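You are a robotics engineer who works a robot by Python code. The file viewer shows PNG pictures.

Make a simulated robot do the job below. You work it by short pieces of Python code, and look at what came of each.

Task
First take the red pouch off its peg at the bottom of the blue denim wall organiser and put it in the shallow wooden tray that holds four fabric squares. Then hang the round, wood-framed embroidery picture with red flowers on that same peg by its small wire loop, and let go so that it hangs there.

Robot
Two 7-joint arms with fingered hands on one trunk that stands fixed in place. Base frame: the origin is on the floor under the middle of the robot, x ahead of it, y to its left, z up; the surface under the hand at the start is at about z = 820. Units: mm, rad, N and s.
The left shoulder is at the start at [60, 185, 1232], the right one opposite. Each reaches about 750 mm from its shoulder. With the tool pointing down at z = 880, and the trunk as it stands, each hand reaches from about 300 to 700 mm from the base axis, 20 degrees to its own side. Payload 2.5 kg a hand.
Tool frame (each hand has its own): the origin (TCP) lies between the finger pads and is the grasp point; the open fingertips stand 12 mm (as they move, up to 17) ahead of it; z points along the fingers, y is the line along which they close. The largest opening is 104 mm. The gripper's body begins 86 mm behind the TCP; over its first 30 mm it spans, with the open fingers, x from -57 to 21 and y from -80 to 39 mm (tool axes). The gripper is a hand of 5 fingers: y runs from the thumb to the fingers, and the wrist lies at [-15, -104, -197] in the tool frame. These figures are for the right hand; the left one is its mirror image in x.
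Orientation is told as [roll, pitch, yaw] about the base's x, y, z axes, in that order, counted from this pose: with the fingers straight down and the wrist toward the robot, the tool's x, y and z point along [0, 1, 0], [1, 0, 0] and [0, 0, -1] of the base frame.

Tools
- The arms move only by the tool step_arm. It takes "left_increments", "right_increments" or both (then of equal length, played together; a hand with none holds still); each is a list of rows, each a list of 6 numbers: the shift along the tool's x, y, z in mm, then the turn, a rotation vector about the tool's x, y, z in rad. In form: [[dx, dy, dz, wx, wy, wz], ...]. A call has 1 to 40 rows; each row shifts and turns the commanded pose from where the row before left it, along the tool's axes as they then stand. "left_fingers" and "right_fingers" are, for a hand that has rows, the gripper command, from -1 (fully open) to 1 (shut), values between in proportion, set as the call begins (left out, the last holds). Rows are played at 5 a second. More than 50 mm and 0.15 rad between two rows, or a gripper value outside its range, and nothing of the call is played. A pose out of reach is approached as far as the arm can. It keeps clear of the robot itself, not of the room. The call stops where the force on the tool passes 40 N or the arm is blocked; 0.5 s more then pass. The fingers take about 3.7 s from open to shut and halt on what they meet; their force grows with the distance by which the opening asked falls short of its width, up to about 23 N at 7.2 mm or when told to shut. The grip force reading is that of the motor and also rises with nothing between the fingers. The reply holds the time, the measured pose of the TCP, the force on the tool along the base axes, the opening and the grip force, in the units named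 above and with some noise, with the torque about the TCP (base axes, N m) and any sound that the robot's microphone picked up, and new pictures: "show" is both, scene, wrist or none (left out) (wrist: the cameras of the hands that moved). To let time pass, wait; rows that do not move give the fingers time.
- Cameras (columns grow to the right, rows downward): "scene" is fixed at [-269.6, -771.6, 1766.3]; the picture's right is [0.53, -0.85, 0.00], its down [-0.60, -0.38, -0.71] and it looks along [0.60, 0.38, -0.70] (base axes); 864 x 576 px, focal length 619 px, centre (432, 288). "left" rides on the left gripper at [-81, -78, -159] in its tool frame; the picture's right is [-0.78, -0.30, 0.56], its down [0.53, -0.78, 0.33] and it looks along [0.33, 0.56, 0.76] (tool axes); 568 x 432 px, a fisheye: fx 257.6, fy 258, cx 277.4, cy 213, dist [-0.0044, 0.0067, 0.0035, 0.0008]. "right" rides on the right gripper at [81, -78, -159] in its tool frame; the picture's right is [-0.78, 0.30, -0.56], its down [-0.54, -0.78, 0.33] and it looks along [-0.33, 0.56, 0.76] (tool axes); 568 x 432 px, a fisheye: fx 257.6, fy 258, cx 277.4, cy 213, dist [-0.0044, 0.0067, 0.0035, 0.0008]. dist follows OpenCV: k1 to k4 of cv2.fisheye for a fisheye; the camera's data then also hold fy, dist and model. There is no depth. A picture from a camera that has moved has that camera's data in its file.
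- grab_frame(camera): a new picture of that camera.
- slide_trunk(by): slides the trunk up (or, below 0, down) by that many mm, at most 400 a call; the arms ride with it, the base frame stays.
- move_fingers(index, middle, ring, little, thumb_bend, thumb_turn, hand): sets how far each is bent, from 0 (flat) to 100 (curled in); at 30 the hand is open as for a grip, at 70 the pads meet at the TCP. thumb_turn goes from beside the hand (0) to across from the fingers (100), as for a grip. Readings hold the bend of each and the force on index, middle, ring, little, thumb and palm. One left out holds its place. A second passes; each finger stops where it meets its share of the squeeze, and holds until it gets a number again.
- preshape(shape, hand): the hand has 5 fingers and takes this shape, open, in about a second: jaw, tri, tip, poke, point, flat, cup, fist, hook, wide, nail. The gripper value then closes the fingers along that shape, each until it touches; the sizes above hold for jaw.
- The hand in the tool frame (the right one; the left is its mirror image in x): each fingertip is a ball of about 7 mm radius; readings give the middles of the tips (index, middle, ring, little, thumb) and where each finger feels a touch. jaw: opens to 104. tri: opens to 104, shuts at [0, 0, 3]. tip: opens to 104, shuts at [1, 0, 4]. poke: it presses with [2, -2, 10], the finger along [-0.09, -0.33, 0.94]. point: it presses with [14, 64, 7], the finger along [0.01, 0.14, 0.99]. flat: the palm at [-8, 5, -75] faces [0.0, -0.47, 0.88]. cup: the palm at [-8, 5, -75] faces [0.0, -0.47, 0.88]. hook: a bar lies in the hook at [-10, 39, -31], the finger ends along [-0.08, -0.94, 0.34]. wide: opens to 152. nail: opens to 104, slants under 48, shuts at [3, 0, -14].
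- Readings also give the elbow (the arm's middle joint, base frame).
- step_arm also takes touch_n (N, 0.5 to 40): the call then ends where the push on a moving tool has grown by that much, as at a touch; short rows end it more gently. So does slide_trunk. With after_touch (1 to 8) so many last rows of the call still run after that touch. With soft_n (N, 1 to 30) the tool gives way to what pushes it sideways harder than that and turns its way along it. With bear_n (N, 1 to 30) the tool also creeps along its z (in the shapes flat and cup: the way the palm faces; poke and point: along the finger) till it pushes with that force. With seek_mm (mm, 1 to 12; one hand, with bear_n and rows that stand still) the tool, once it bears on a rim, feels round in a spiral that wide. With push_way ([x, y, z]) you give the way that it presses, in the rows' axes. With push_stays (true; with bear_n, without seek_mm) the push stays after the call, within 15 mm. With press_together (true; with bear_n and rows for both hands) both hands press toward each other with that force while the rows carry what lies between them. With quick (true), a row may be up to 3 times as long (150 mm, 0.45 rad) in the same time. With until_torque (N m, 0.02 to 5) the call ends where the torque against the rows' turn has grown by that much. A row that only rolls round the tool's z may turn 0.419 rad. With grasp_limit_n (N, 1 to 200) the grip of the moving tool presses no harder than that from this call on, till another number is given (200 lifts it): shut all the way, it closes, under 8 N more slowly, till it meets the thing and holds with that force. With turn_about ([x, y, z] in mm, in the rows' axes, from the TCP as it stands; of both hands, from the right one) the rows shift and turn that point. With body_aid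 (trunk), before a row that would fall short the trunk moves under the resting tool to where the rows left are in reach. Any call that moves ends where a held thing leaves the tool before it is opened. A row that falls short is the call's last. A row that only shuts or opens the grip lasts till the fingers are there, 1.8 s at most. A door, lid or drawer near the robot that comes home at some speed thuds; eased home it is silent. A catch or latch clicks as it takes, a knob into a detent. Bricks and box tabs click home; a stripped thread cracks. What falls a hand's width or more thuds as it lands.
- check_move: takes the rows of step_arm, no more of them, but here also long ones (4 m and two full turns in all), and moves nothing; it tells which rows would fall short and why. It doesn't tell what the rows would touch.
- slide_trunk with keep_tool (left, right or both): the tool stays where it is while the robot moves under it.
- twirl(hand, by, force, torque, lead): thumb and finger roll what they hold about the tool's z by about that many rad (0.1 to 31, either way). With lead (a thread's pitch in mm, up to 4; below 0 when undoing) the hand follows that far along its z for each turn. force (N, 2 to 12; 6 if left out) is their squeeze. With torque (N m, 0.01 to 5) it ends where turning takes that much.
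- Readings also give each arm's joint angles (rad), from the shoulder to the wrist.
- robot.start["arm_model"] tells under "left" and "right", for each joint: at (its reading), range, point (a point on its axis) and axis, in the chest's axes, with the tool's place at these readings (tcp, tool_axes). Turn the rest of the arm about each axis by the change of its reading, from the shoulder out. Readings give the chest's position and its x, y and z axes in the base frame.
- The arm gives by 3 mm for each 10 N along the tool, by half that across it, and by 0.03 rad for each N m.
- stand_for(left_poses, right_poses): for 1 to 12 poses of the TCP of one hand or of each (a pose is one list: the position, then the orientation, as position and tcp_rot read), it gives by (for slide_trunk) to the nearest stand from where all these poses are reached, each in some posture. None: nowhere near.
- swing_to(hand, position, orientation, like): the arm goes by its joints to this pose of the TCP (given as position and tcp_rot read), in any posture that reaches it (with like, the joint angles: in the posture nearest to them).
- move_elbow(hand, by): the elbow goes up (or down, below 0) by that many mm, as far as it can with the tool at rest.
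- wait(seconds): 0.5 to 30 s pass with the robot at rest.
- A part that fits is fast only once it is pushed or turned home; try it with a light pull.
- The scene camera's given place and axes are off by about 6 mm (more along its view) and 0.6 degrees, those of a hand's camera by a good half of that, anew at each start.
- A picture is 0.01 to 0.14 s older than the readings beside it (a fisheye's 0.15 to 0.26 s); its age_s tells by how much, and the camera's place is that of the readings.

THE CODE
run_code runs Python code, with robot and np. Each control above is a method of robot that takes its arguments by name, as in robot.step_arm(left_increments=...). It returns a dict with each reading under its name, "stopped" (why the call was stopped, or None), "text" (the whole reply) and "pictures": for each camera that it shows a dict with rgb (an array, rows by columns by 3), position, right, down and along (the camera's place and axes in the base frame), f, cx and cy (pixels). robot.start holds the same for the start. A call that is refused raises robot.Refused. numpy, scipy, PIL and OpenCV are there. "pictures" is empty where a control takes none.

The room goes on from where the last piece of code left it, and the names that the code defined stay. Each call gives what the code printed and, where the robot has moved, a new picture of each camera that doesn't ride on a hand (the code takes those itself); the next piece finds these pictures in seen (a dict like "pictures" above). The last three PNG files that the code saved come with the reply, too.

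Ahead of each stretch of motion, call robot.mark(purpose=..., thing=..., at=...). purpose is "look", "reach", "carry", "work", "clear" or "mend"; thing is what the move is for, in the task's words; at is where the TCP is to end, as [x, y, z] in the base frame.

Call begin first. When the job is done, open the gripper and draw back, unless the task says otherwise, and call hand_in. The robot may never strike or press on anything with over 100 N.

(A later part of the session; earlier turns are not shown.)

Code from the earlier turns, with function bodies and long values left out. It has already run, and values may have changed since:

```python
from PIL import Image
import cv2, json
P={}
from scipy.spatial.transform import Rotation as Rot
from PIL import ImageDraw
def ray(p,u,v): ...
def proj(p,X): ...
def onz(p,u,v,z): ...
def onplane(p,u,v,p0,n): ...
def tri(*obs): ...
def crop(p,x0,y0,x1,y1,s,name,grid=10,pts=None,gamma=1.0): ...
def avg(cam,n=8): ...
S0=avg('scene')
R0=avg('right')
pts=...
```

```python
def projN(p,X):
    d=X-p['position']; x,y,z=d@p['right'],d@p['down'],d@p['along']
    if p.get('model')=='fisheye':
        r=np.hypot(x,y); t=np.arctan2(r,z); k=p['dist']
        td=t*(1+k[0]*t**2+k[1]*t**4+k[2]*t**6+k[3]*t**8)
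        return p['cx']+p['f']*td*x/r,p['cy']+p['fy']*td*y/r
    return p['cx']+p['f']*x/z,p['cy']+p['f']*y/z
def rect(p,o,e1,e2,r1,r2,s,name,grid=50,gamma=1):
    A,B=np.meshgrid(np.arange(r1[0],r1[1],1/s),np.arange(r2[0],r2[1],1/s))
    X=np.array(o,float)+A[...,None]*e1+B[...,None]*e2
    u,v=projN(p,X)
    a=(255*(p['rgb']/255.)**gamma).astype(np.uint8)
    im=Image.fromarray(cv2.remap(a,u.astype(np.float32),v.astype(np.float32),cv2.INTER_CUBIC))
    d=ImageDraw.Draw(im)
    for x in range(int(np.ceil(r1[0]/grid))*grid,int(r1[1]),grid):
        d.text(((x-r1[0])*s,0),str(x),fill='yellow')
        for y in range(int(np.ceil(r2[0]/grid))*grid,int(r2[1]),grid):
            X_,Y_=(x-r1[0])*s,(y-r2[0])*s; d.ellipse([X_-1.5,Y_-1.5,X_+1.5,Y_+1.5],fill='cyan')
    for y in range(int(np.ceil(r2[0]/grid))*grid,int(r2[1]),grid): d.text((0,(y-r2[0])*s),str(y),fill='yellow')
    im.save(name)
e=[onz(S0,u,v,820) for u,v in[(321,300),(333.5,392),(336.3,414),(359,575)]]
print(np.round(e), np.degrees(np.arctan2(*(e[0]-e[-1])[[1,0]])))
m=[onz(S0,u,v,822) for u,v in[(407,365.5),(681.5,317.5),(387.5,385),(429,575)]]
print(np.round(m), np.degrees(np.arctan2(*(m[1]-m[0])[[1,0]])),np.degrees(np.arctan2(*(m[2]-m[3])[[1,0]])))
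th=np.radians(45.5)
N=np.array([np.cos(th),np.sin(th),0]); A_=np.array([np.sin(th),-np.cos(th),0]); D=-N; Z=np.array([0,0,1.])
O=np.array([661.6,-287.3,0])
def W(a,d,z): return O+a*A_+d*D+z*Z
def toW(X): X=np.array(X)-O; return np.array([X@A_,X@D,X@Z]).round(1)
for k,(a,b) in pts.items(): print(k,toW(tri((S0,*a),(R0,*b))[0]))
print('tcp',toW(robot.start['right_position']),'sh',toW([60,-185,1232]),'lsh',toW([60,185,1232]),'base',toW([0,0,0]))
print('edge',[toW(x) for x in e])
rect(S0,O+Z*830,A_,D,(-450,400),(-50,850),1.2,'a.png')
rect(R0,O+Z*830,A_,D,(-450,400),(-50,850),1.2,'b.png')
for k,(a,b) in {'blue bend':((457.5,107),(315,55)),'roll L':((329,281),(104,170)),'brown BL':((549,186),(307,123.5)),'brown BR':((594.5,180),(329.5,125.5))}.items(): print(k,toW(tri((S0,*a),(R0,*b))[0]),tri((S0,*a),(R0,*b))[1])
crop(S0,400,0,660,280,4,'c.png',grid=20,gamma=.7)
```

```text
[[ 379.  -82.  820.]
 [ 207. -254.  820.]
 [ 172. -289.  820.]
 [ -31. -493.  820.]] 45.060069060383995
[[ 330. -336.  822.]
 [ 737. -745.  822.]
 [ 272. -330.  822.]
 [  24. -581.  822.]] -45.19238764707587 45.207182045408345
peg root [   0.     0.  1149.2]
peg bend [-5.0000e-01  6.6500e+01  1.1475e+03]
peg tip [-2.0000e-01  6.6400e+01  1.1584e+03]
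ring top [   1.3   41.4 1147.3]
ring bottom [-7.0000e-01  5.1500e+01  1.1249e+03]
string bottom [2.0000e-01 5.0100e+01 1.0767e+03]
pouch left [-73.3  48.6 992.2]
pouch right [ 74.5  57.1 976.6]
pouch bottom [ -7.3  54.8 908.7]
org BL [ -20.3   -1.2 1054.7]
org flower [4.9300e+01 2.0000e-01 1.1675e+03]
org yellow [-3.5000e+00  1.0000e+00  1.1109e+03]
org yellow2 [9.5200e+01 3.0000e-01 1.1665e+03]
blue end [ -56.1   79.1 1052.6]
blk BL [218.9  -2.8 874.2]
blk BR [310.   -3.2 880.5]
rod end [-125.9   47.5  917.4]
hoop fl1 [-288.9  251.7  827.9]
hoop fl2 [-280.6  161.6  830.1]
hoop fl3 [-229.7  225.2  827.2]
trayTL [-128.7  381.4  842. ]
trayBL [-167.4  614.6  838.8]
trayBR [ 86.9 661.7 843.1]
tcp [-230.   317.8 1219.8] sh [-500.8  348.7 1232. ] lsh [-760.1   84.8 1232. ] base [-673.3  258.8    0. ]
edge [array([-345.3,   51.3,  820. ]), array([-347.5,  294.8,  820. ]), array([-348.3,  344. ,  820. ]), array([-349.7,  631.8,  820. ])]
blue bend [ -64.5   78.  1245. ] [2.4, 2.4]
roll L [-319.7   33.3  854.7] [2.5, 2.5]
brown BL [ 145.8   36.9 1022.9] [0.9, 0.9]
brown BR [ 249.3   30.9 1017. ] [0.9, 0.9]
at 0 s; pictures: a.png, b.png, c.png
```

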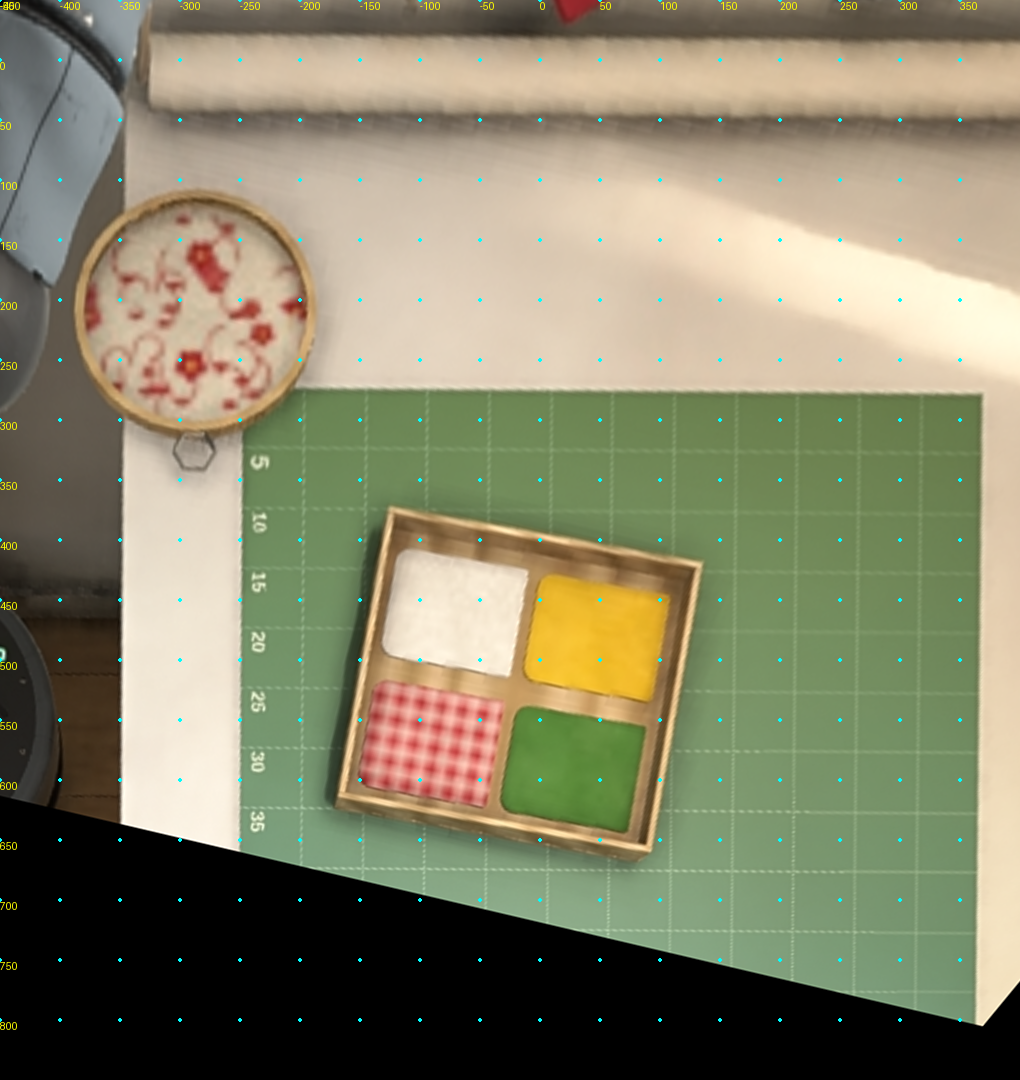

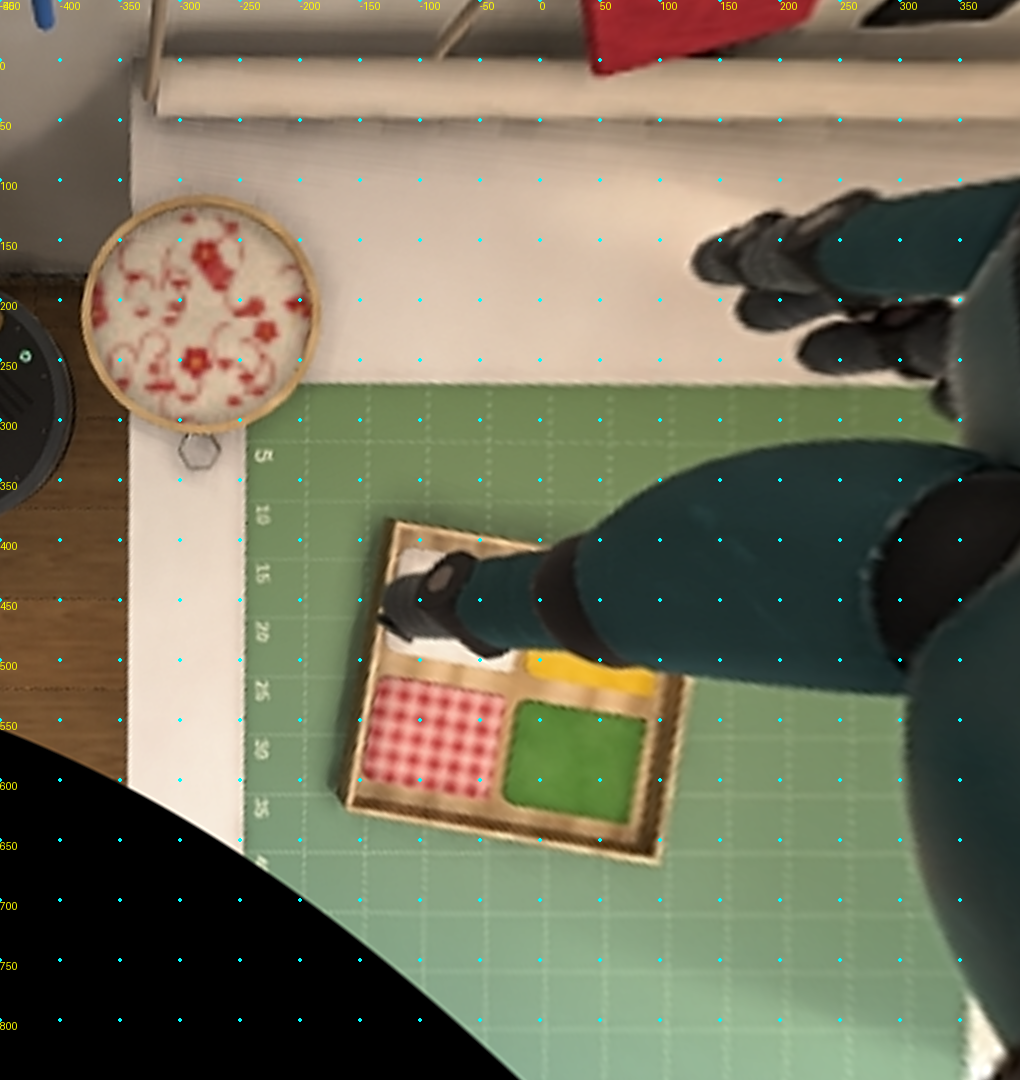

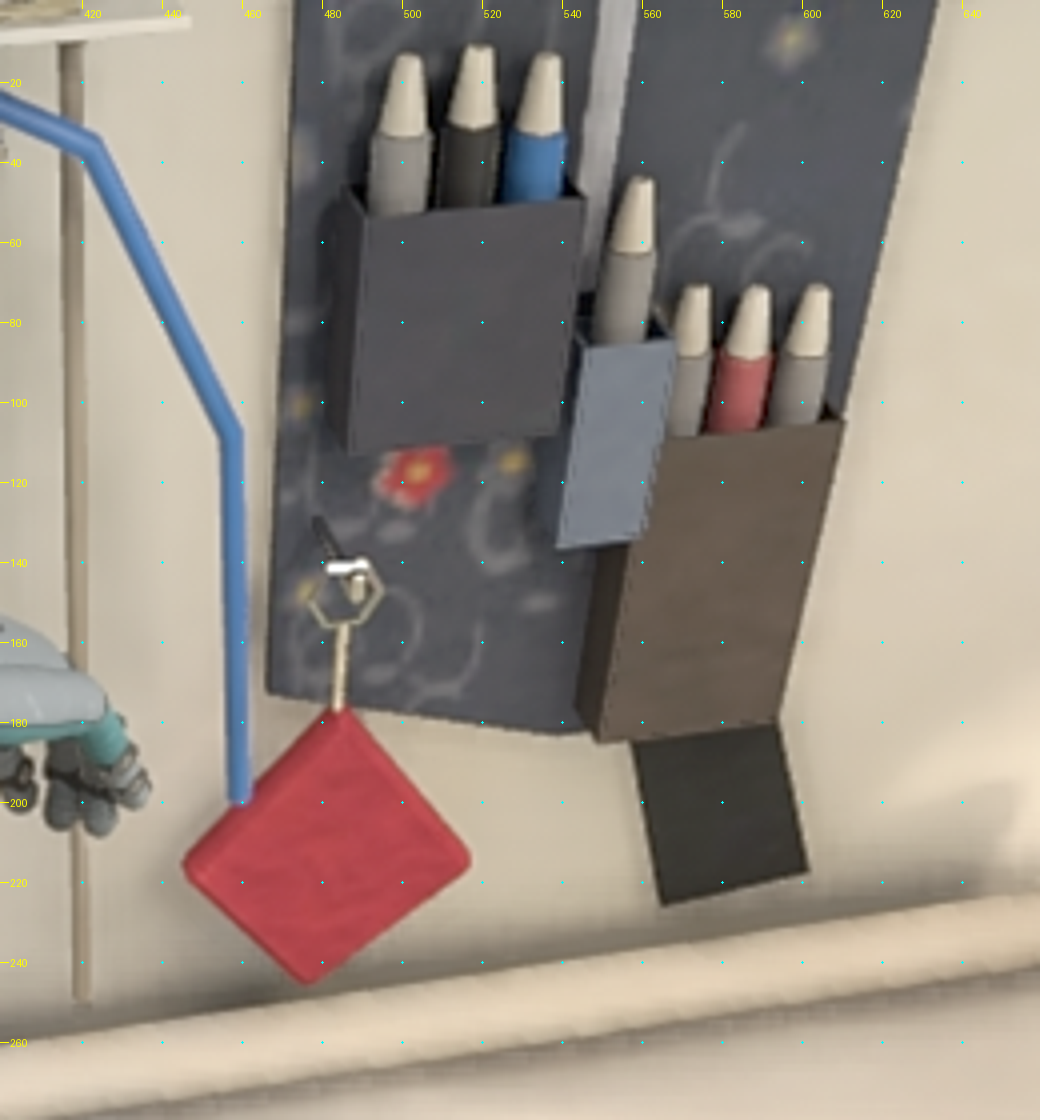

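```python
np.set_printoptions(suppress=True,precision=3,linewidth=160)
from scipy.optimize import least_squares
th=np.radians(45.0)
N=np.array([np.cos(th),np.sin(th),0]); A_=np.array([np.sin(th),-np.cos(th),0]); D=-N
print('base top',tri((S0,257,484),(R0,56,271),(P['left'],274.5,163.5)))
# pouch silhouettes
def redmask(p,box):
    a=p['rgb'].astype(float); m=(a[...,0]-a[...,1])/(a[...,0]+a[...,1]+1)>0.3
    mm=np.zeros_like(m); x0,y0,x1,y1=box; mm[y0:y1,x0:x1]=m[y0:y1,x0:x1]
    n,l,st,_=cv2.connectedComponentsWithStats(mm.astype(np.uint8)); k=1+np.argmax(st[1:,4]); return l==k
def boxpts(q):
    a,d,z,w,h,t,roll,yaw=q; r=4
    u=np.random.RandomState(0).randn(150,3); u/=np.linalg.norm(u,axis=1)[:,None]
    c=np.array([[sx*(w/2-r),sy*(t/2-r),sz*(h/2-r)] for sx in(-1,1) for sy in(-1,1) for sz in(-1,1)])
    X=(c[:,None]+r*u[None]).reshape(-1,3)
    X=(Rot.from_euler('z',yaw)*Rot.from_euler('y',roll)).apply(X)
    return W(a,d,z)+X[:,:1]*A_+X[:,1:2]*N+X[:,2:]*Z
ang=np.linspace(0,2*np.pi,48,endpoint=False); U=np.stack([np.cos(ang),np.sin(ang)])
def supp(m):
    v,u=np.nonzero(m); return (np.stack([u,v],1)@U).max(0)+.2
obs=[(S0,supp(redmask(S0,(435,165,530,255)))),(R0,supp(redmask(R0,(215,100,290,165))))]
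def res(q):
    X=boxpts(q); return np.concatenate([(np.stack(projN(p,X),1)@U).max(0)-s for p,s in obs])
f=least_squares(res,[0,48,990,110,110,16,np.pi/4,0]); print(f.x,np.std(f.fun))
# arm model
AM=robot.start['arm_model']['right']
q0=np.array(AM['at']); PT=np.array(AM['point']); AX=np.array(AM['axis']); AX/=np.linalg.norm(AX,axis=1)[:,None]; RG=np.array(AM['range'])
R00=np.array([[0,1,0],[1,0,0],[0,0,-1.]]).T
def rpy2R(r): return Rot.from_euler('xyz',r).as_matrix()@R00
def R2rpy(R): return Rot.from_matrix(R@R00.T).as_euler('xyz')
def fk(q,cz=1233.4):
    R=np.eye(3);t=np.zeros(3);J=[]
    for i in range(7):
        J.append(R@PT[i]+t)
        Ri=Rot.from_rotvec(AX[i]*(q[i]-q0[i])).as_matrix()
        t=t+R@(PT[i]-Ri@PT[i]); R=R@Ri
    c=np.array([1.4,-1.1,cz])
    return R@np.array(AM['tcp'])+t+c,R@np.array(AM['tool_axes']).T,np.array(J)+c
def ik(p,R,qi,cz):
    def r(q):
        P_,R_,J=fk(q,cz); return np.r_[P_-p,300*Rot.from_matrix(R_@R.T).as_rotvec(),1.0*(q-qi)]
    f=least_squares(r,np.clip(qi,RG[:,0]+.02,RG[:,1]-.02),bounds=(RG[:,0],RG[:,1])); return f.x,np.linalg.norm(f.fun[:6])
def mkR(y,z):
    z=z/np.linalg.norm(z); y=y-z*(y@z); y/=np.linalg.norm(y); return np.stack([np.cross(y,z),y,z],1)
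def rotax(ax,deg): return Rot.from_rotvec(np.array(ax,float)/np.linalg.norm(ax)*np.radians(deg)).as_matrix()
Rg=mkR(A_+Z,N)
b=np.radians(18)
poses={'pouch':(W(0,46,990),Rg),
'tray1':(W(-20,520,840),mkR(A_*1.0,-Z)),
'tray2':(W(-20,520,840),mkR(N*1.0,-Z)),
'pick':(W(-381,210,828),mkR(-A_,np.sin(b)*A_-np.cos(b)*Z))}
for yw in(0,10,20):
    Y=rotax(Z,-yw); poses['hang%d'%yw]=(W(0,58,1035)+Y@A_*95,Y@mkR(A_*1.0,np.cos(b)*N-np.sin(b)*A_))
for k,(p,R) in poses.items():
    print(k,robot.stand_for(right_poses=[list(p)+list(R2rpy(R))])['text'])
    for cz in(1233,1130,1060):
        q,e=ik(p,R,q0,cz); J=fk(q,cz)[2]; print('  ',cz,q.round(2),round(e,1),'elbow',toW(J[3]),'wrist',toW(J[5]))
```

```text
base top (array([163.2,  46. , 236.6]), [5.6, 6.1, 2.0])
[  1.171  48.522 989.185 113.196 111.408  26.082   0.919   0.136] 1.1840422050649193
pouch by: -300.0
   1233 [ 0.85  0.5  -1.42  0.15  1.02  1.24  1.48] 22.9 elbow [-285.4  298.3 1073.9] wrist [-85.  247.3 923.2]
   1130 [ 0.9   0.84 -1.23  0.78  0.95  0.95  1.34] 0.1 elbow [-253.5  374.5 1015.2] wrist [-63.2 243.4 905.6]
   1060 [ 0.96  1.   -1.17  1.06  0.98  0.74  1.29] 0.0 elbow [-246.9  407.5  974.5] wrist [-63.2 243.4 905.6]
tray1 by: -200.0
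   1233 [ 0.4   1.59 -1.38  1.17  1.39 -0.1   0.82] 0.1 elbow [-300.3  536.9 1223. ] wrist [-124.3  535.1 1037.4]
   1130 [ 0.78  1.86 -1.46  1.41  1.55 -0.37  0.56] 0.0 elbow [-338.6  566.6 1173.6] wrist [-124.4  535.  1037.3]
   1060 [ 0.94  1.97 -1.35  1.47  1.58 -0.63  0.44] 0.0 elbow [-363.7  580.5 1115.6] wrist [-124.4  535.  1037.3]
tray2 by: None
   1233 [ 0.53  1.18 -0.69  0.15  2.22 -1.42 -2.12] 55.7 elbow [-273.9  475.2 1143.5] wrist [ -62.6  591.8 1058.7]
   1130 [ 0.86  1.3  -0.75  0.15  2.   -1.63 -2.02] 35.2 elbow [-263.9  481.6 1086.9] wrist [ -43.1  604.  1045.9]
   1060 [ 1.26  1.35 -0.87  0.15  1.76 -1.77 -1.94] 29.7 elbow [-261.1  483.4 1050.5] wrist [ -37.7  607.6 1041.4]
pick by: 0.0
   1233 [ 0.7   1.01 -1.37  2.14  1.22 -1.25 -1.29] 0.0 elbow [-268.2  431.  1113.1] wrist [-342.7  195.1 1047.9]
   1130 [ 0.85  1.08 -1.16  2.37  1.47 -1.49 -1.16] 0.0 elbow [-255.6  435.6 1042.1] wrist [-342.7  195.1 1047.9]
   1060 [ 0.99  1.07 -0.99  2.43  1.73 -1.65 -1.05] 0.0 elbow [-246.2  425.1  991.2] wrist [-342.7  195.1 1047.9]
hang0 by: None
   1233 [ 1.05  0.62 -0.45  0.15  2.47 -0.95 -0.35] 58.7 elbow [-247.1  314.9 1137.4] wrist [ -10.4  279.9 1046.8]
   1130 [ 1.25  0.66 -0.46  0.15  2.28 -0.99 -0.14] 35.4 elbow [-234.5  314.5 1078.1] wrist [  14.   279.1 1029. ]
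   1060 [ 1.4   0.68 -0.51  0.15  2.18 -1.   -0.  ] 27.8 elbow [-230.1  314.3 1040.9] wrist [  22.5  278.8 1022.8]
hang10 by: None
   1233 [ 1.01  0.61 -0.26  0.15  2.39 -0.87 -0.41] 29.1 elbow [-249.3  317.  1131. ] wrist [ -14.7  283.9 1034.5]
   1130 [ 1.22  0.66 -0.32  0.16  2.21 -0.89 -0.18] 3.8 elbow [-235.1  317.5 1073.5] wrist [  13.1  284.3 1021.1]
   1060 [ 1.23  0.76 -0.44  0.44  2.13 -0.8   0.14] 0.1 elbow [-231.8  340.6 1009.7] wrist [  17.5  284.4 1020. ]
hang20 by: -200.0
   1233 [ 1.07  0.72 -1.64  0.29  0.88  0.74  2.41] 0.3 elbow [-248.2  333.3 1129.4] wrist [ -22.2  284.1 1020.2]
   1130 [ 0.79  0.83 -0.33  0.87  2.2  -0.43  0.2 ] 0.0 elbow [-256.1  386.9 1013. ] wrist [ -22.  284. 1020.]
   1060 [ 0.96  0.97 -0.57  0.98  2.09 -0.37  0.54] 0.0 elbow [-243.8  405.8  982.7] wrist [ -22.   284.1 1020. ]
at 0 s; pictures: scene
```

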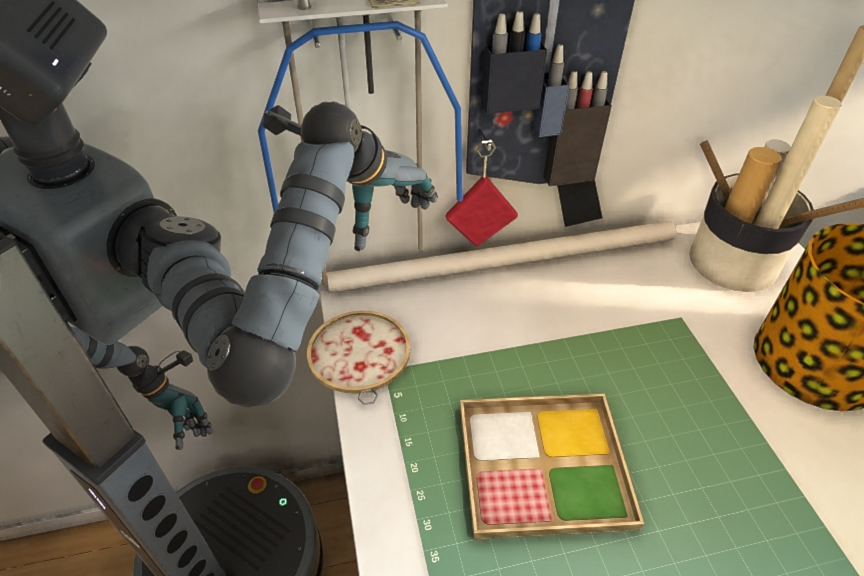

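```python
best=None
for w,h,ro in[(110,110,.78),(100,120,.7),(120,100,.9),(100,120,.9),(120,100,.7)]:
    f=least_squares(res,[0,48,990,w,h,16,ro,0],loss='soft_l1',f_scale=.5); print(f.x,np.std(f.fun),f.cost)
    if best is None or f.cost<best.cost: best=f
print(best.fun.round(1))
rect(S0,W(0,57,0),A_,-Z,(-130,130),(-1180,-880),3,'a.png',grid=20)
rect(R0,W(0,57,0),A_,-Z,(-130,130),(-1180,-880),3,'b.png',grid=20)
```

```text
[  1.735  47.743 987.534 110.665 111.957  24.571   0.925   0.122] 1.2341208730178699 29.26993369773156
[  1.735  47.743 987.534 110.665 111.957  24.571   0.925   0.122] 1.234121941620546 29.269933698096594
[  1.735  47.743 987.534 110.665 111.957  24.571   0.925   0.122] 1.234120616528793 29.269933697809414
[  1.784  47.643 987.419 110.636 111.89   24.646   0.93    0.122] 1.2383374246587966 29.30738926746723
[  1.735  47.743 987.534 110.665 111.957  24.571   0.925   0.122] 1.2341203968828771 29.269933698724422
[ 0.9  0.3 -0.1 -0.5 -0.9 -1.3 -1.6 -0.9 -0.1  0.2  0.4  0.6  0.8  0.5  0.2 -0.1 -0.3 -0.5 -0.4 -0.6 -0.6 -0.2  0.2  0.6  1.   1.   0.9  0.9  0.8  0.8  0.1
 -3.9 -3.7 -3.3 -3.  -2.8 -2.7 -2.7 -2.6 -2.4 -2.2 -1.8 -1.4  1.   0.9  0.9  0.9  0.9  1.8  0.8  0.5 -0.  -0.5 -1.1 -1.5 -2.  -2.3 -3.2 -0.   1.1  1.3  1.
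  0.7  0.4  0.2 -0.1 -0.2 -0.6 -1.2 -2.1 -1.5 -0.7  0.  -0.  -0.  -0.   0.1  0.2  0.3  0.3  0.3 -0.2  0.1  0.2  0.2  0.1  0.1  0.2  0.3  0.3  0.4 -0.1 -0.4
  0.   0.6  1.2]
at 0 s; pictures: a.png, b.png
```

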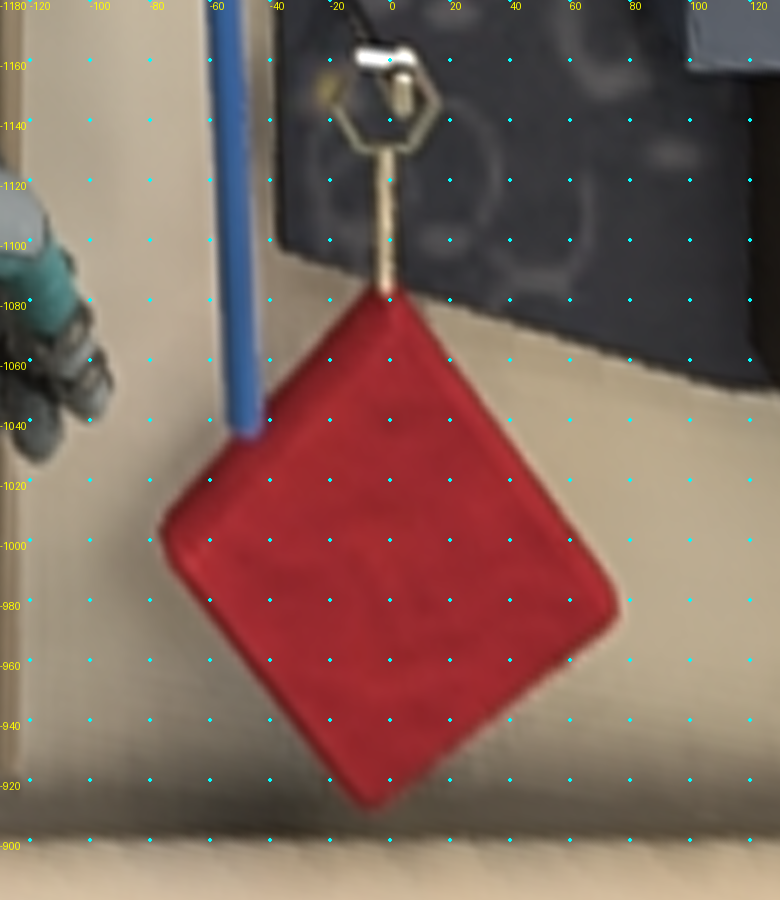

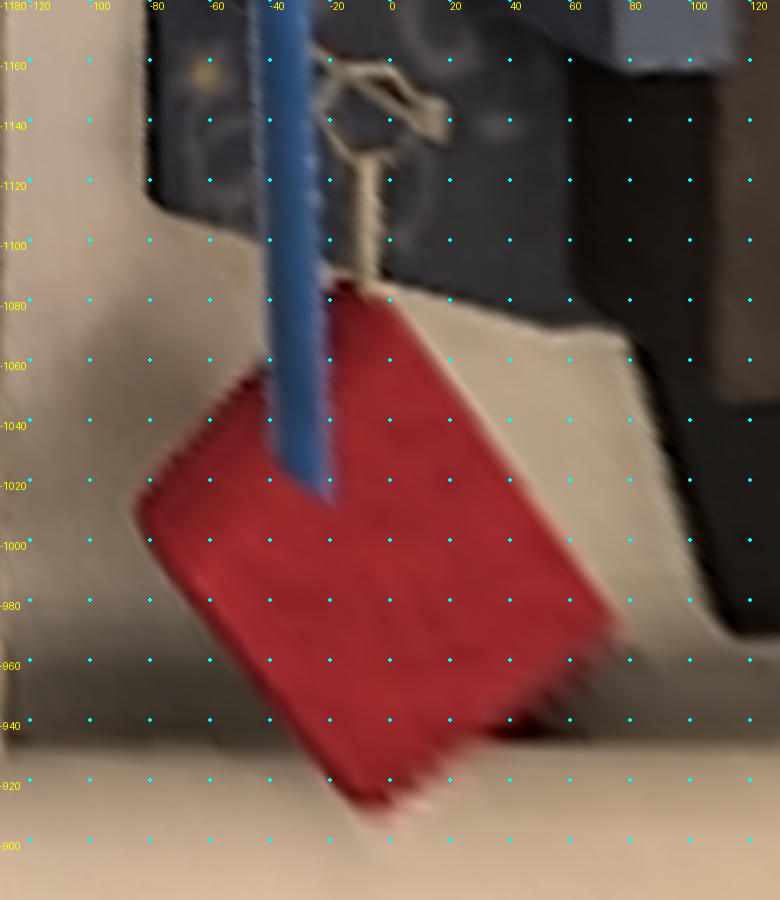

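```python
from scipy.spatial.transform import Slerp
from scipy.interpolate import PchipInterpolator
last=robot.start
def upd(r):
    global last; last=r; return r
def cur(): return np.array(last['right_position'],float),rpy2R(last['right_tcp_rot'])
def show(r=None):
    r=r or last
    print('t',r['clock'],'stop',r['stopped'],'W',toW(r['right_position']),'rot',r['right_tcp_rot'],'F',r['right_ft_force'],'M',r['right_moment'])
    print('  gap',r['right_finger_gap'],'grip',r['right_grasp_force'],'bend',r['right_bend'],'ff',r['right_finger forces'])
    print('  tips',r['right_fingertips'],'q',r['right_joint angles'],'elb',toW(r['right_elbow']),'chest',r['chest position'])
    for k in r:
        if k not in robot.start and not k.startswith('left'): print('  ',k,r[k])
def path(wps,v=30,w=.1,start=None,ease=True,n=None):
    p0,R0_=start or cur()
    ps=[p0]+[np.array(p,float) for p,_ in wps]; Rs=Rot.from_matrix([R0_]+[R for _,R in wps])
    L=[max(np.linalg.norm(ps[i+1]-ps[i])/v,(Rs[i+1]*Rs[i].inv()).magnitude()/w,1e-3) for i in range(len(wps))]
    T=np.r_[0,np.cumsum(L)]; n=n or max(1,int(np.ceil(T[-1]*(1.25 if ease else 1))))
    s=np.arange(1,n+1)/n
    if ease:
        k=.2; s=np.where(s<k,s*s/(2*k),np.where(s>1-k,(1-k)-(1-s)**2/(2*k),s-k/2))/(1-k)
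    s=np.clip(s*T[-1],0,T[-1])
    return list(zip(PchipInterpolator(T,np.array(ps)@np.stack([A_,N,Z],1))(s)@np.stack([A_,N,Z]),Slerp(T,Rs)(s).as_matrix()))
def torows(pl,start=None):
    p,R=start or cur(); rows=[]
    for p1,R1 in pl:
        rows.append([float(x) for x in np.r_[R.T@(p1-p),Rot.from_matrix(R.T@R1).as_rotvec()]]); p,R=p1,R1
    return rows
def go(wps,v=30,w=.1,ease=True,hold=0,**kw):
    rows=torows(path(wps,v,w,ease=ease))+[[0]*6]*hold
    r=upd(robot.step_arm(right_increments=rows,**kw)); print(len(rows),'rows'); show(r); return r
def chk(wps,v=30,w=.1):
    rows=torows(path(wps,v,w)); print(len(rows),robot.check_move(right_increments=rows)['text'])
g=np.radians(37.5); Rg=mkR(np.cos(g)*A_+np.sin(g)*Z,N)
robot.mark(purpose='reach',thing='red pouch',at=[float(x) for x in W(0,42,988)])
upd(robot.slide_trunk(by=-170)); show()
R1=avg('right'); S1=avg('scene')
chk([(W(0,125,988),Rg)])
Image.fromarray(R1['rgb']).resize((1136,864),Image.LANCZOS).save('a.png')
```

```text
t 2.6 stop None W [-228.5  320.3 1049.8] rot [0.003, 0.003, 0.0] F [0.2, 0.1, -0.8] M [0.04, 0.01, 0.02]
  gap 103.9 grip 0.1 bend [30.0, 30.0, 30.0, 30.0, 30.0, 97.0] ff [0.0, 0.0, 0.0, 0.0, 0.0, 0.0]
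  tips [[5.6, 59.1, 2.8], [-11.3, 58.6, 3.4], [-28.1, 59.3, -0.1], [-42.3, 57.0, -19.6], [-0.7, -58.7, 2.0]] q [1.183, 2.075, -0.496, 2.166, 1.984, -1.414, 0.309] elb [-400.4  599.1 1126.7] chest [0.1, 0.3, 1062.4]
20 right hand would fall short: row 15, 16, 17, 18, 19 (row 15: joint 3, 5 at its end (1 is at the shoulder); short by 19.0 mm and 0.087 rad; another posture of the arm reaches the last pose; with body_aid the robot looks for a place from which the rows are in reach)
right fingertips at the last pose, as now bent (base frame): [[606.0, -403.0, 1029.0], [615.0, -411.0, 1016.0], [619.0, -421.0, 1003.0], [611.0, -440.0, 990.0], [542.0, -341.0, 953.0]]
at 3 s; pictures: scene, a.png
```

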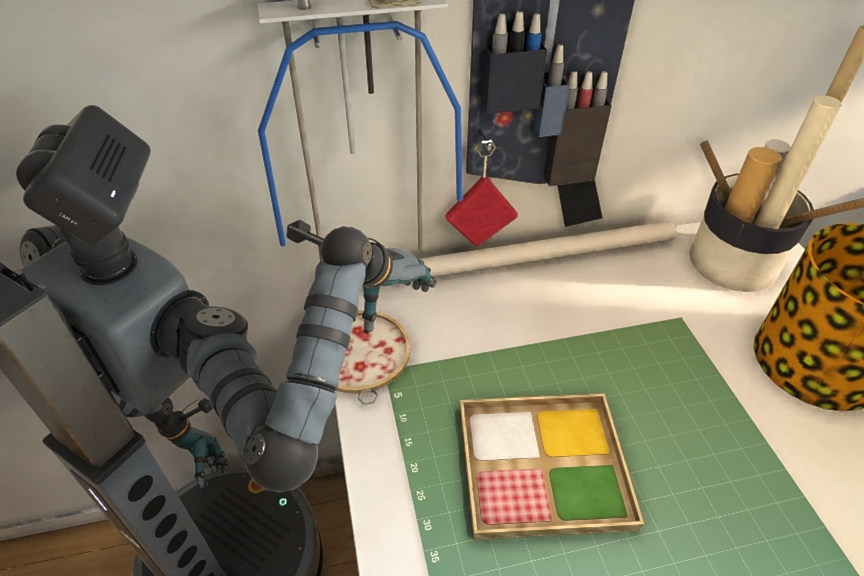

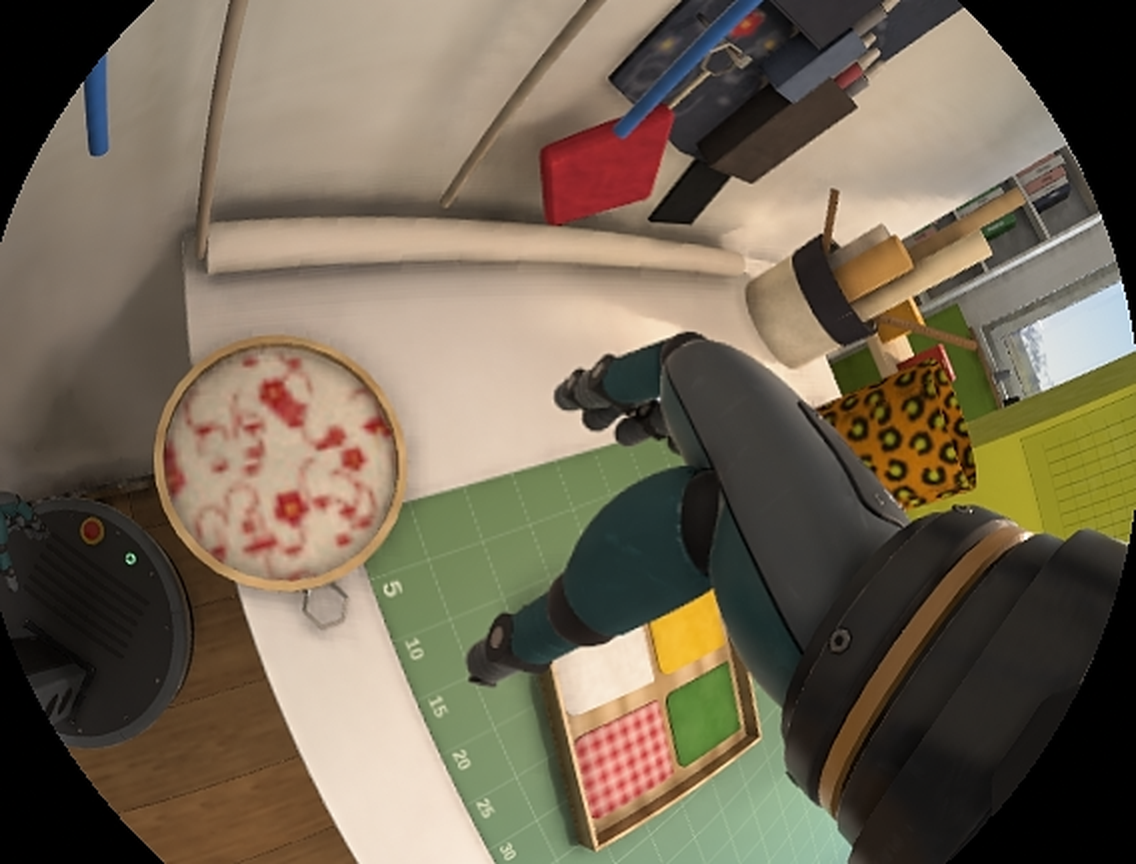

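```python
def cz(): return last['chest position'][2]
def qnow(): return np.array(last['right_joint angles'])
def jpath(p,R,qi,k=8):
    qa=qnow(); qb,e=ik(p,R,np.array(qi),cz()); print('q goal',qb,round(e,1))
    pa,Ra=cur(); off=pa-fk(qa,cz())[0]; wps=[]
    for s in np.linspace(0,1,k+1)[1:-1]:
        P_,R_,J=fk(qa+(qb-qa)*s,cz()); wps.append((P_+off*(1-s),Rot.from_matrix(R_).as_matrix()))
        print('  tcp',toW(P_),'wrist',toW(J[5]),'elbow',toW(J[3]),'cam',toW(P_+R_@[81,-78,-159]))
    return wps+[(p,R)]
wps=jpath(W(0,125,988),Rg,[0.96,1.2,-1.3,1.06,1.1,0.9,1.29])
chk(wps); chk(wps+[(W(0,42,988),Rg)])
crop(R1,65,160,215,325,7,'a.png')
crop(R1,260,0,400,120,8,'b.png',gamma=.8)
```

```text
q goal [ 0.951  1.26  -1.318  1.24   1.144  0.803  1.384] 0.0
  tcp [-167.3  269.6 1064. ] wrist [-244.1  399.3 1229.3] elbow [-375.7  587.5 1116.7] cam [-282.5  300.4 1217.9]
  tcp [-106.3  233.3 1073.9] wrist [-199.2  392.5 1200.7] elbow [-351.   575.3 1105.9] cam [-226.6  290.5 1216. ]
  tcp [ -50.3  207.6 1076.9] wrist [-159.3  382.7 1163.6] elbow [-328.6  561.1 1093.3] cam [-177.6  284.9 1202.3]
  tcp [  -4.6  189.  1071.7] wrist [-126.1  370.7 1119.4] elbow [-308.7  545.2 1078.8] cam [-139.3  281.9 1177.1]
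  tcp [  25.9  173.6 1058.9] wrist [-100.7  357.7 1070.1] elbow [-291.7  527.7 1062.9] cam [-114.1  280.2 1142.2]
  tcp [  37.7  158.2 1039.9] wrist [ -83.8  344.7 1017.8] elbow [-277.8  509.1 1045.7] cam [-102.3  279.3 1100.1]
  tcp [  29.1  141.5 1016. ] wrist [-75.  332.8 964.6] elbow [-267.1  489.5 1027.4] cam [-102.4  280.2 1053.4]
22 every row is in reach
right fingertips at the last pose, as now bent (base frame): [[606.0, -403.0, 1029.0], [614.0, -410.0, 1016.0], [619.0, -420.0, 1003.0], [611.0, -439.0, 990.0], [542.0, -341.0, 953.0]]
26 every row is in reach
right fingertips at the last pose, as now bent (base frame): [[665.0, -344.0, 1029.0], [673.0, -352.0, 1017.0], [678.0, -362.0, 1003.0], [670.0, -381.0, 990.0], [601.0, -282.0, 953.0]]
at 3 s; pictures: scene, a.png, b.png
```

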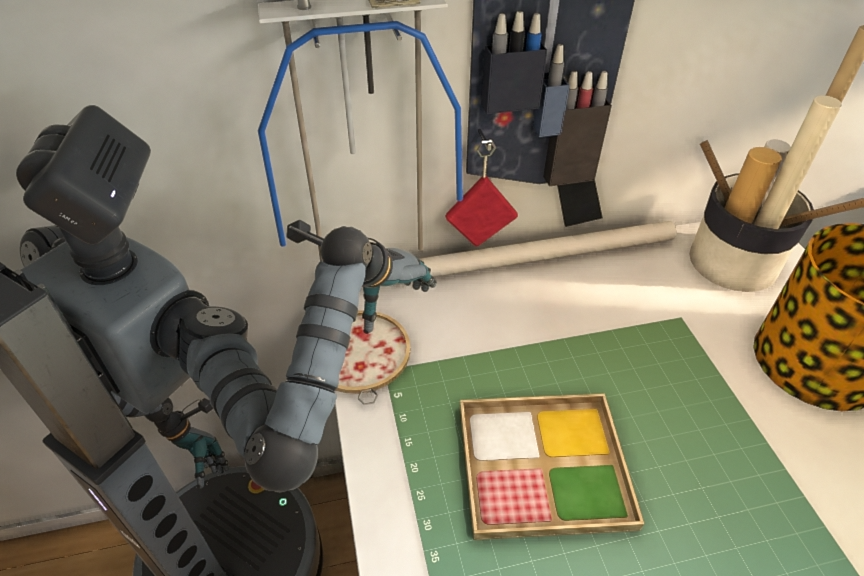

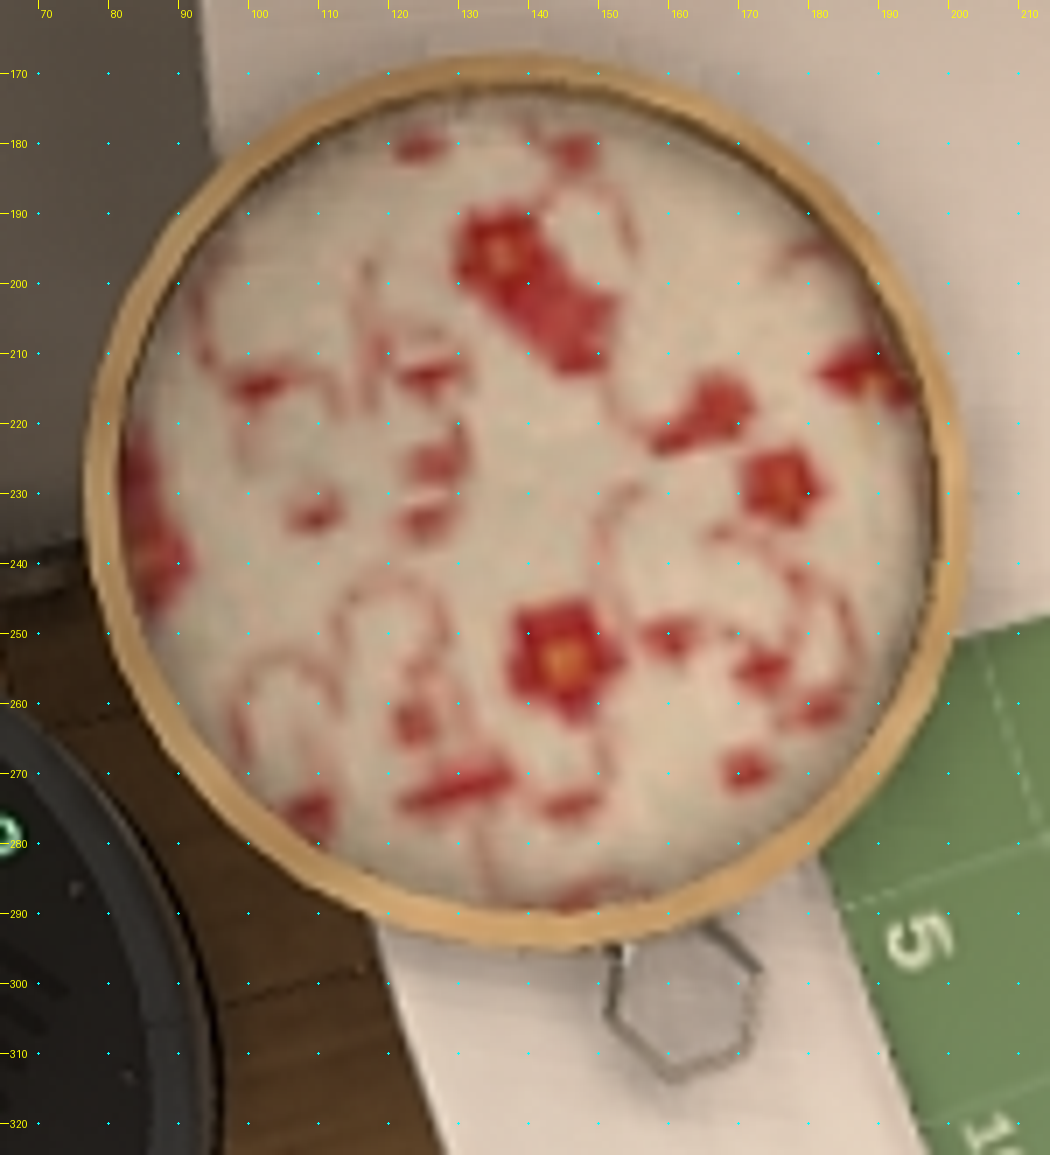

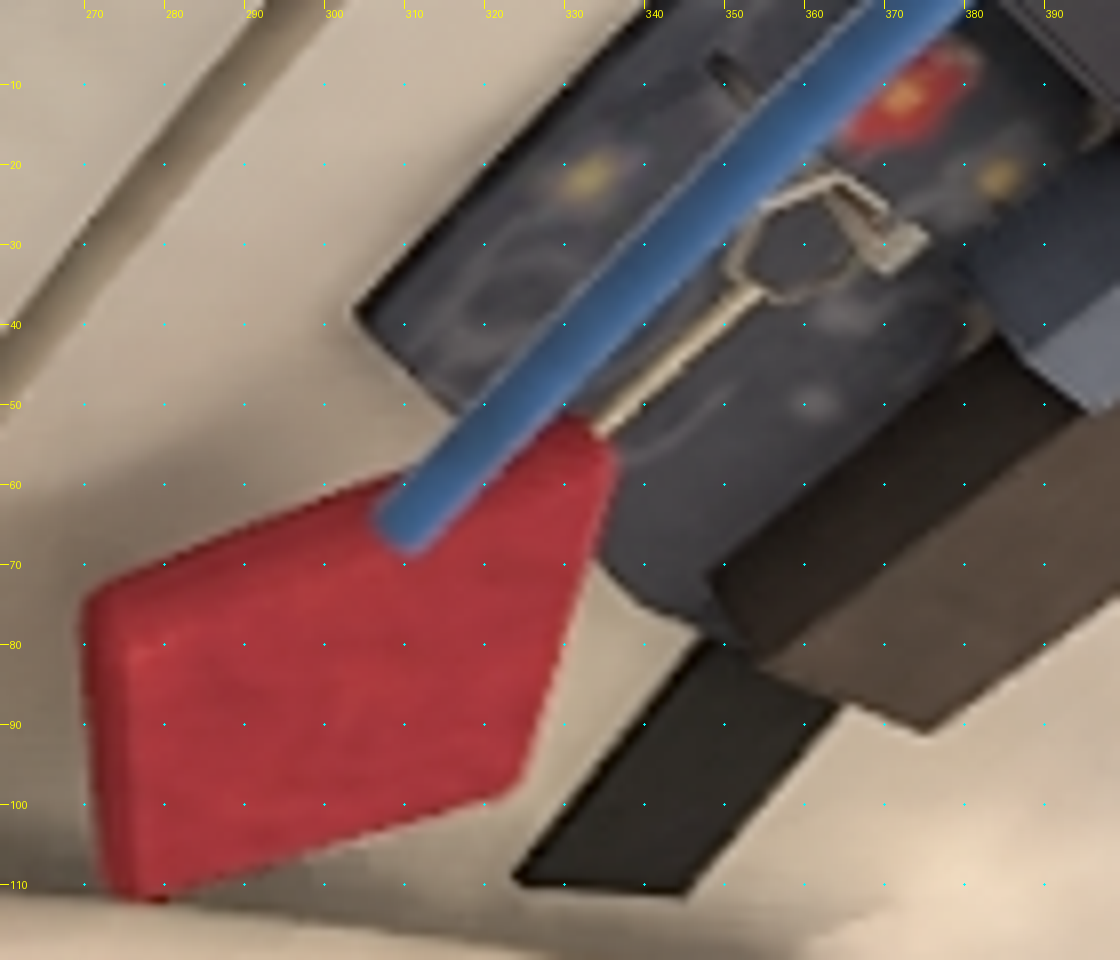

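```python
TIPS=[]
def logt(): TIPS.append((last['right_shape'],last['right_bend'],last['right_fingertips']))
upd(robot.preshape(shape='wide',hand='right')); show(); logt()
go(wps); logt()
R2=avg('right'); S2=avg('scene')
Image.fromarray(R2['rgb']).resize((1136,864),Image.LANCZOS).save('a.png')
rect(R2,W(0,57,0),A_,-Z,(-130,130),(-1180,-880),3,'b.png',grid=20)
```

```text
t 3.5 stop None W [-228.5  320.4 1049.5] rot [0.002, 0.001, 0.0] F [-0.3, 0.1, 0.7] M [-0.02, -0.04, 0.02]
  gap 148.1 grip 0.1 bend [15.0, 18.0, 16.0, 3.0, 0.0, 100.0] ff [0.0, 0.0, 0.0, 0.0, 0.0, 0.0]
  tips [[5.9, 82.5, -14.0], [-11.5, 81.1, -11.1], [-28.0, 80.2, -13.6], [-45.1, 74.8, -33.8], [-0.4, -82.9, -13.3]] q [1.185, 2.077, -0.499, 2.168, 1.983, -1.412, 0.309] elb [-404.5  597.9 1125.8] chest [0.2, 0.2, 1062.4]
22 rows
t 8.8 stop None W [  1.3 124.2 989.3] rot [1.57, -0.658, -0.786] F [-0.4, 0.7, 0.6] M [-0.02, 0.01, 0.01]
  gap 151.8 grip 0.1 bend [14.0, 16.0, 13.0, 1.0, 0.0, 100.0] ff [0.1, 0.0, 0.0, 0.0, 0.0, 0.1]
  tips [[5.9, 82.5, -14.0], [-11.1, 83.7, -13.2], [-28.1, 83.5, -16.9], [-45.2, 75.9, -36.1], [0.0, -84.3, -14.6]] q [0.843, 1.251, -1.155, 1.253, 1.08, 0.759, 1.393] elb [-264.5  469.7 1000.5] chest [1.3, -1.9, 1062.4]
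   right joints allow a turn about the tool's z of [0.698, -0.698]
at 9 s; pictures: scene, a.png, b.png
```

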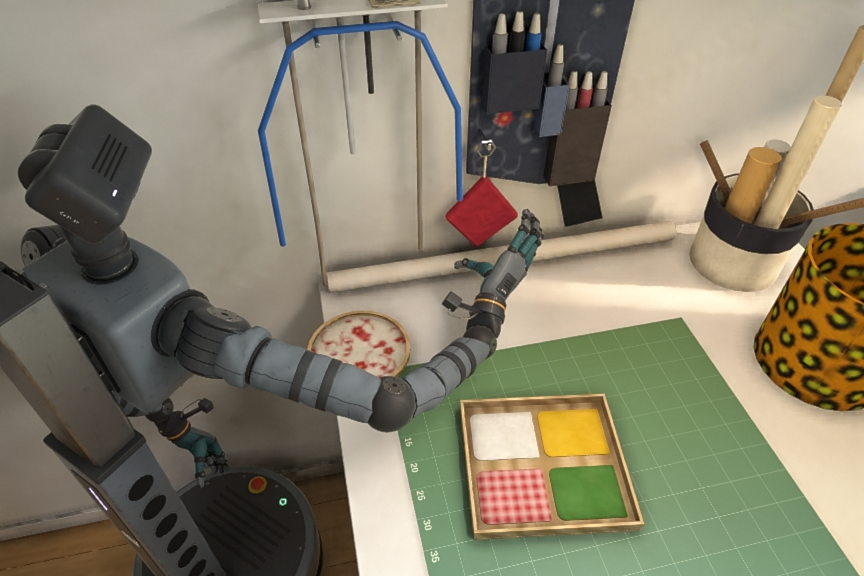

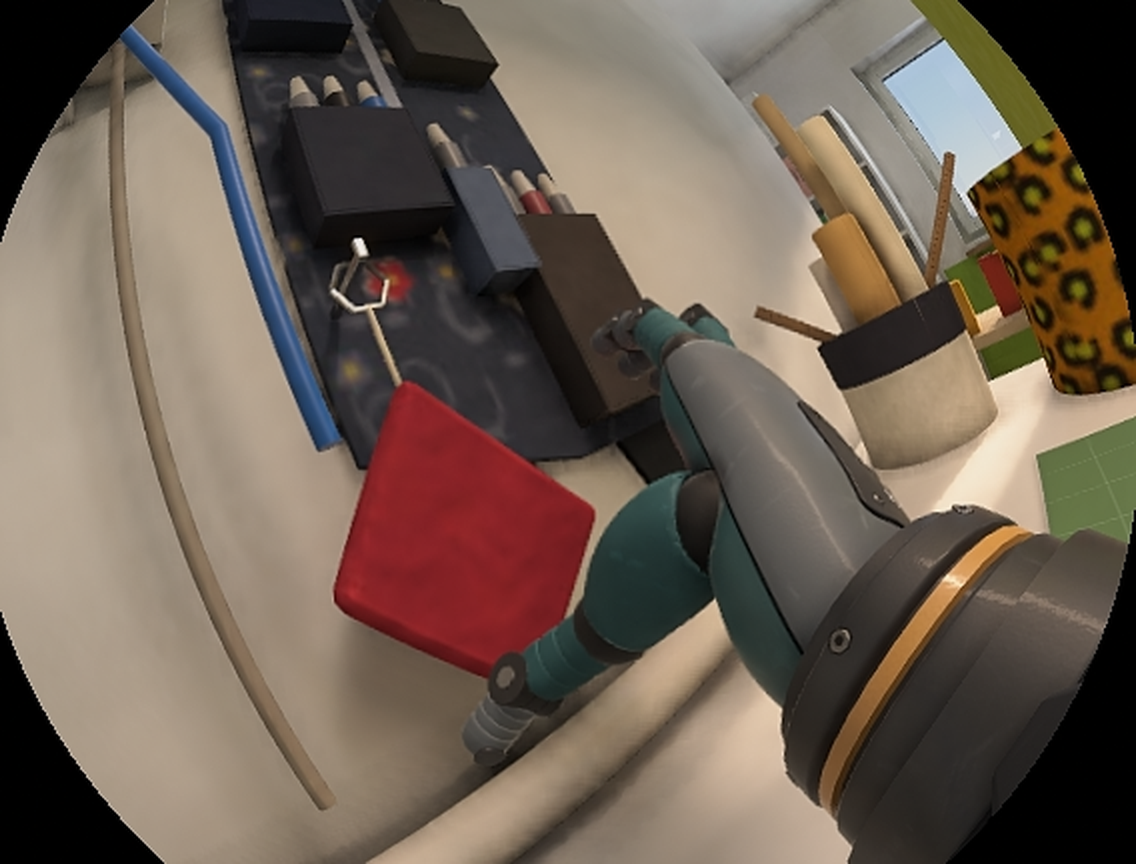

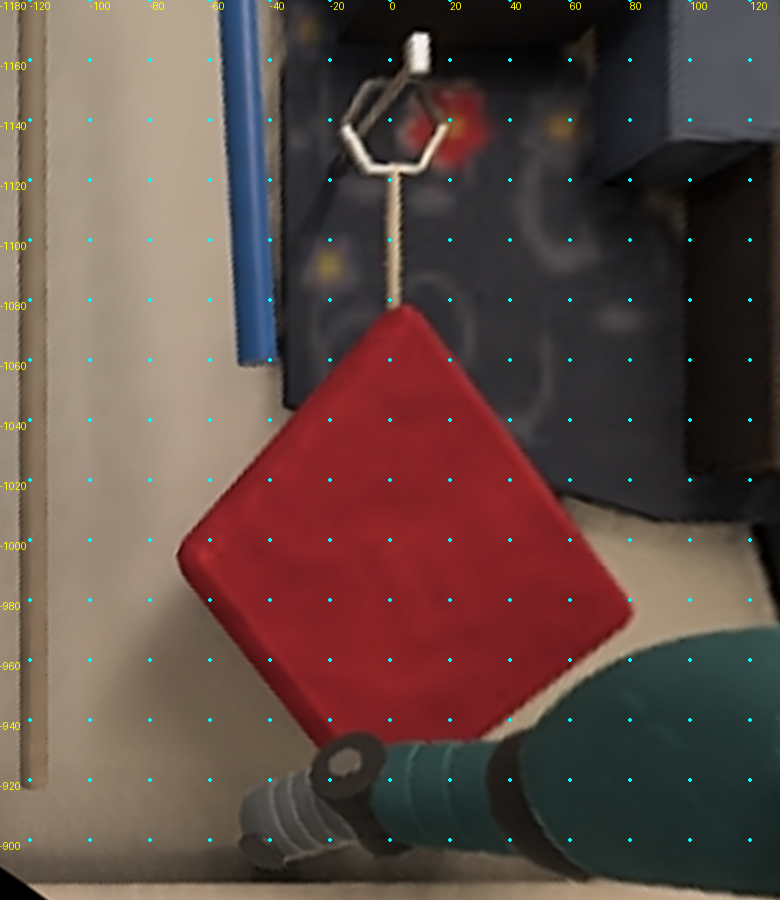

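```python
crop(R2,140,105,240,240,8,'a.png',gamma=.65)
crop(S2,440,195,560,320,8,'b.png',gamma=.8,pts=[cur()[0]+cur()[1]@np.array(t) for t in last['right_fingertips']])
crop(R2,140,130,380,420,4,'c.png',gamma=.65,grid=20,pts=[cur()[0]+cur()[1]@np.array(t) for t in last['right_fingertips']])
```

```text
at 9 s; pictures: a.png, b.png, c.png
```

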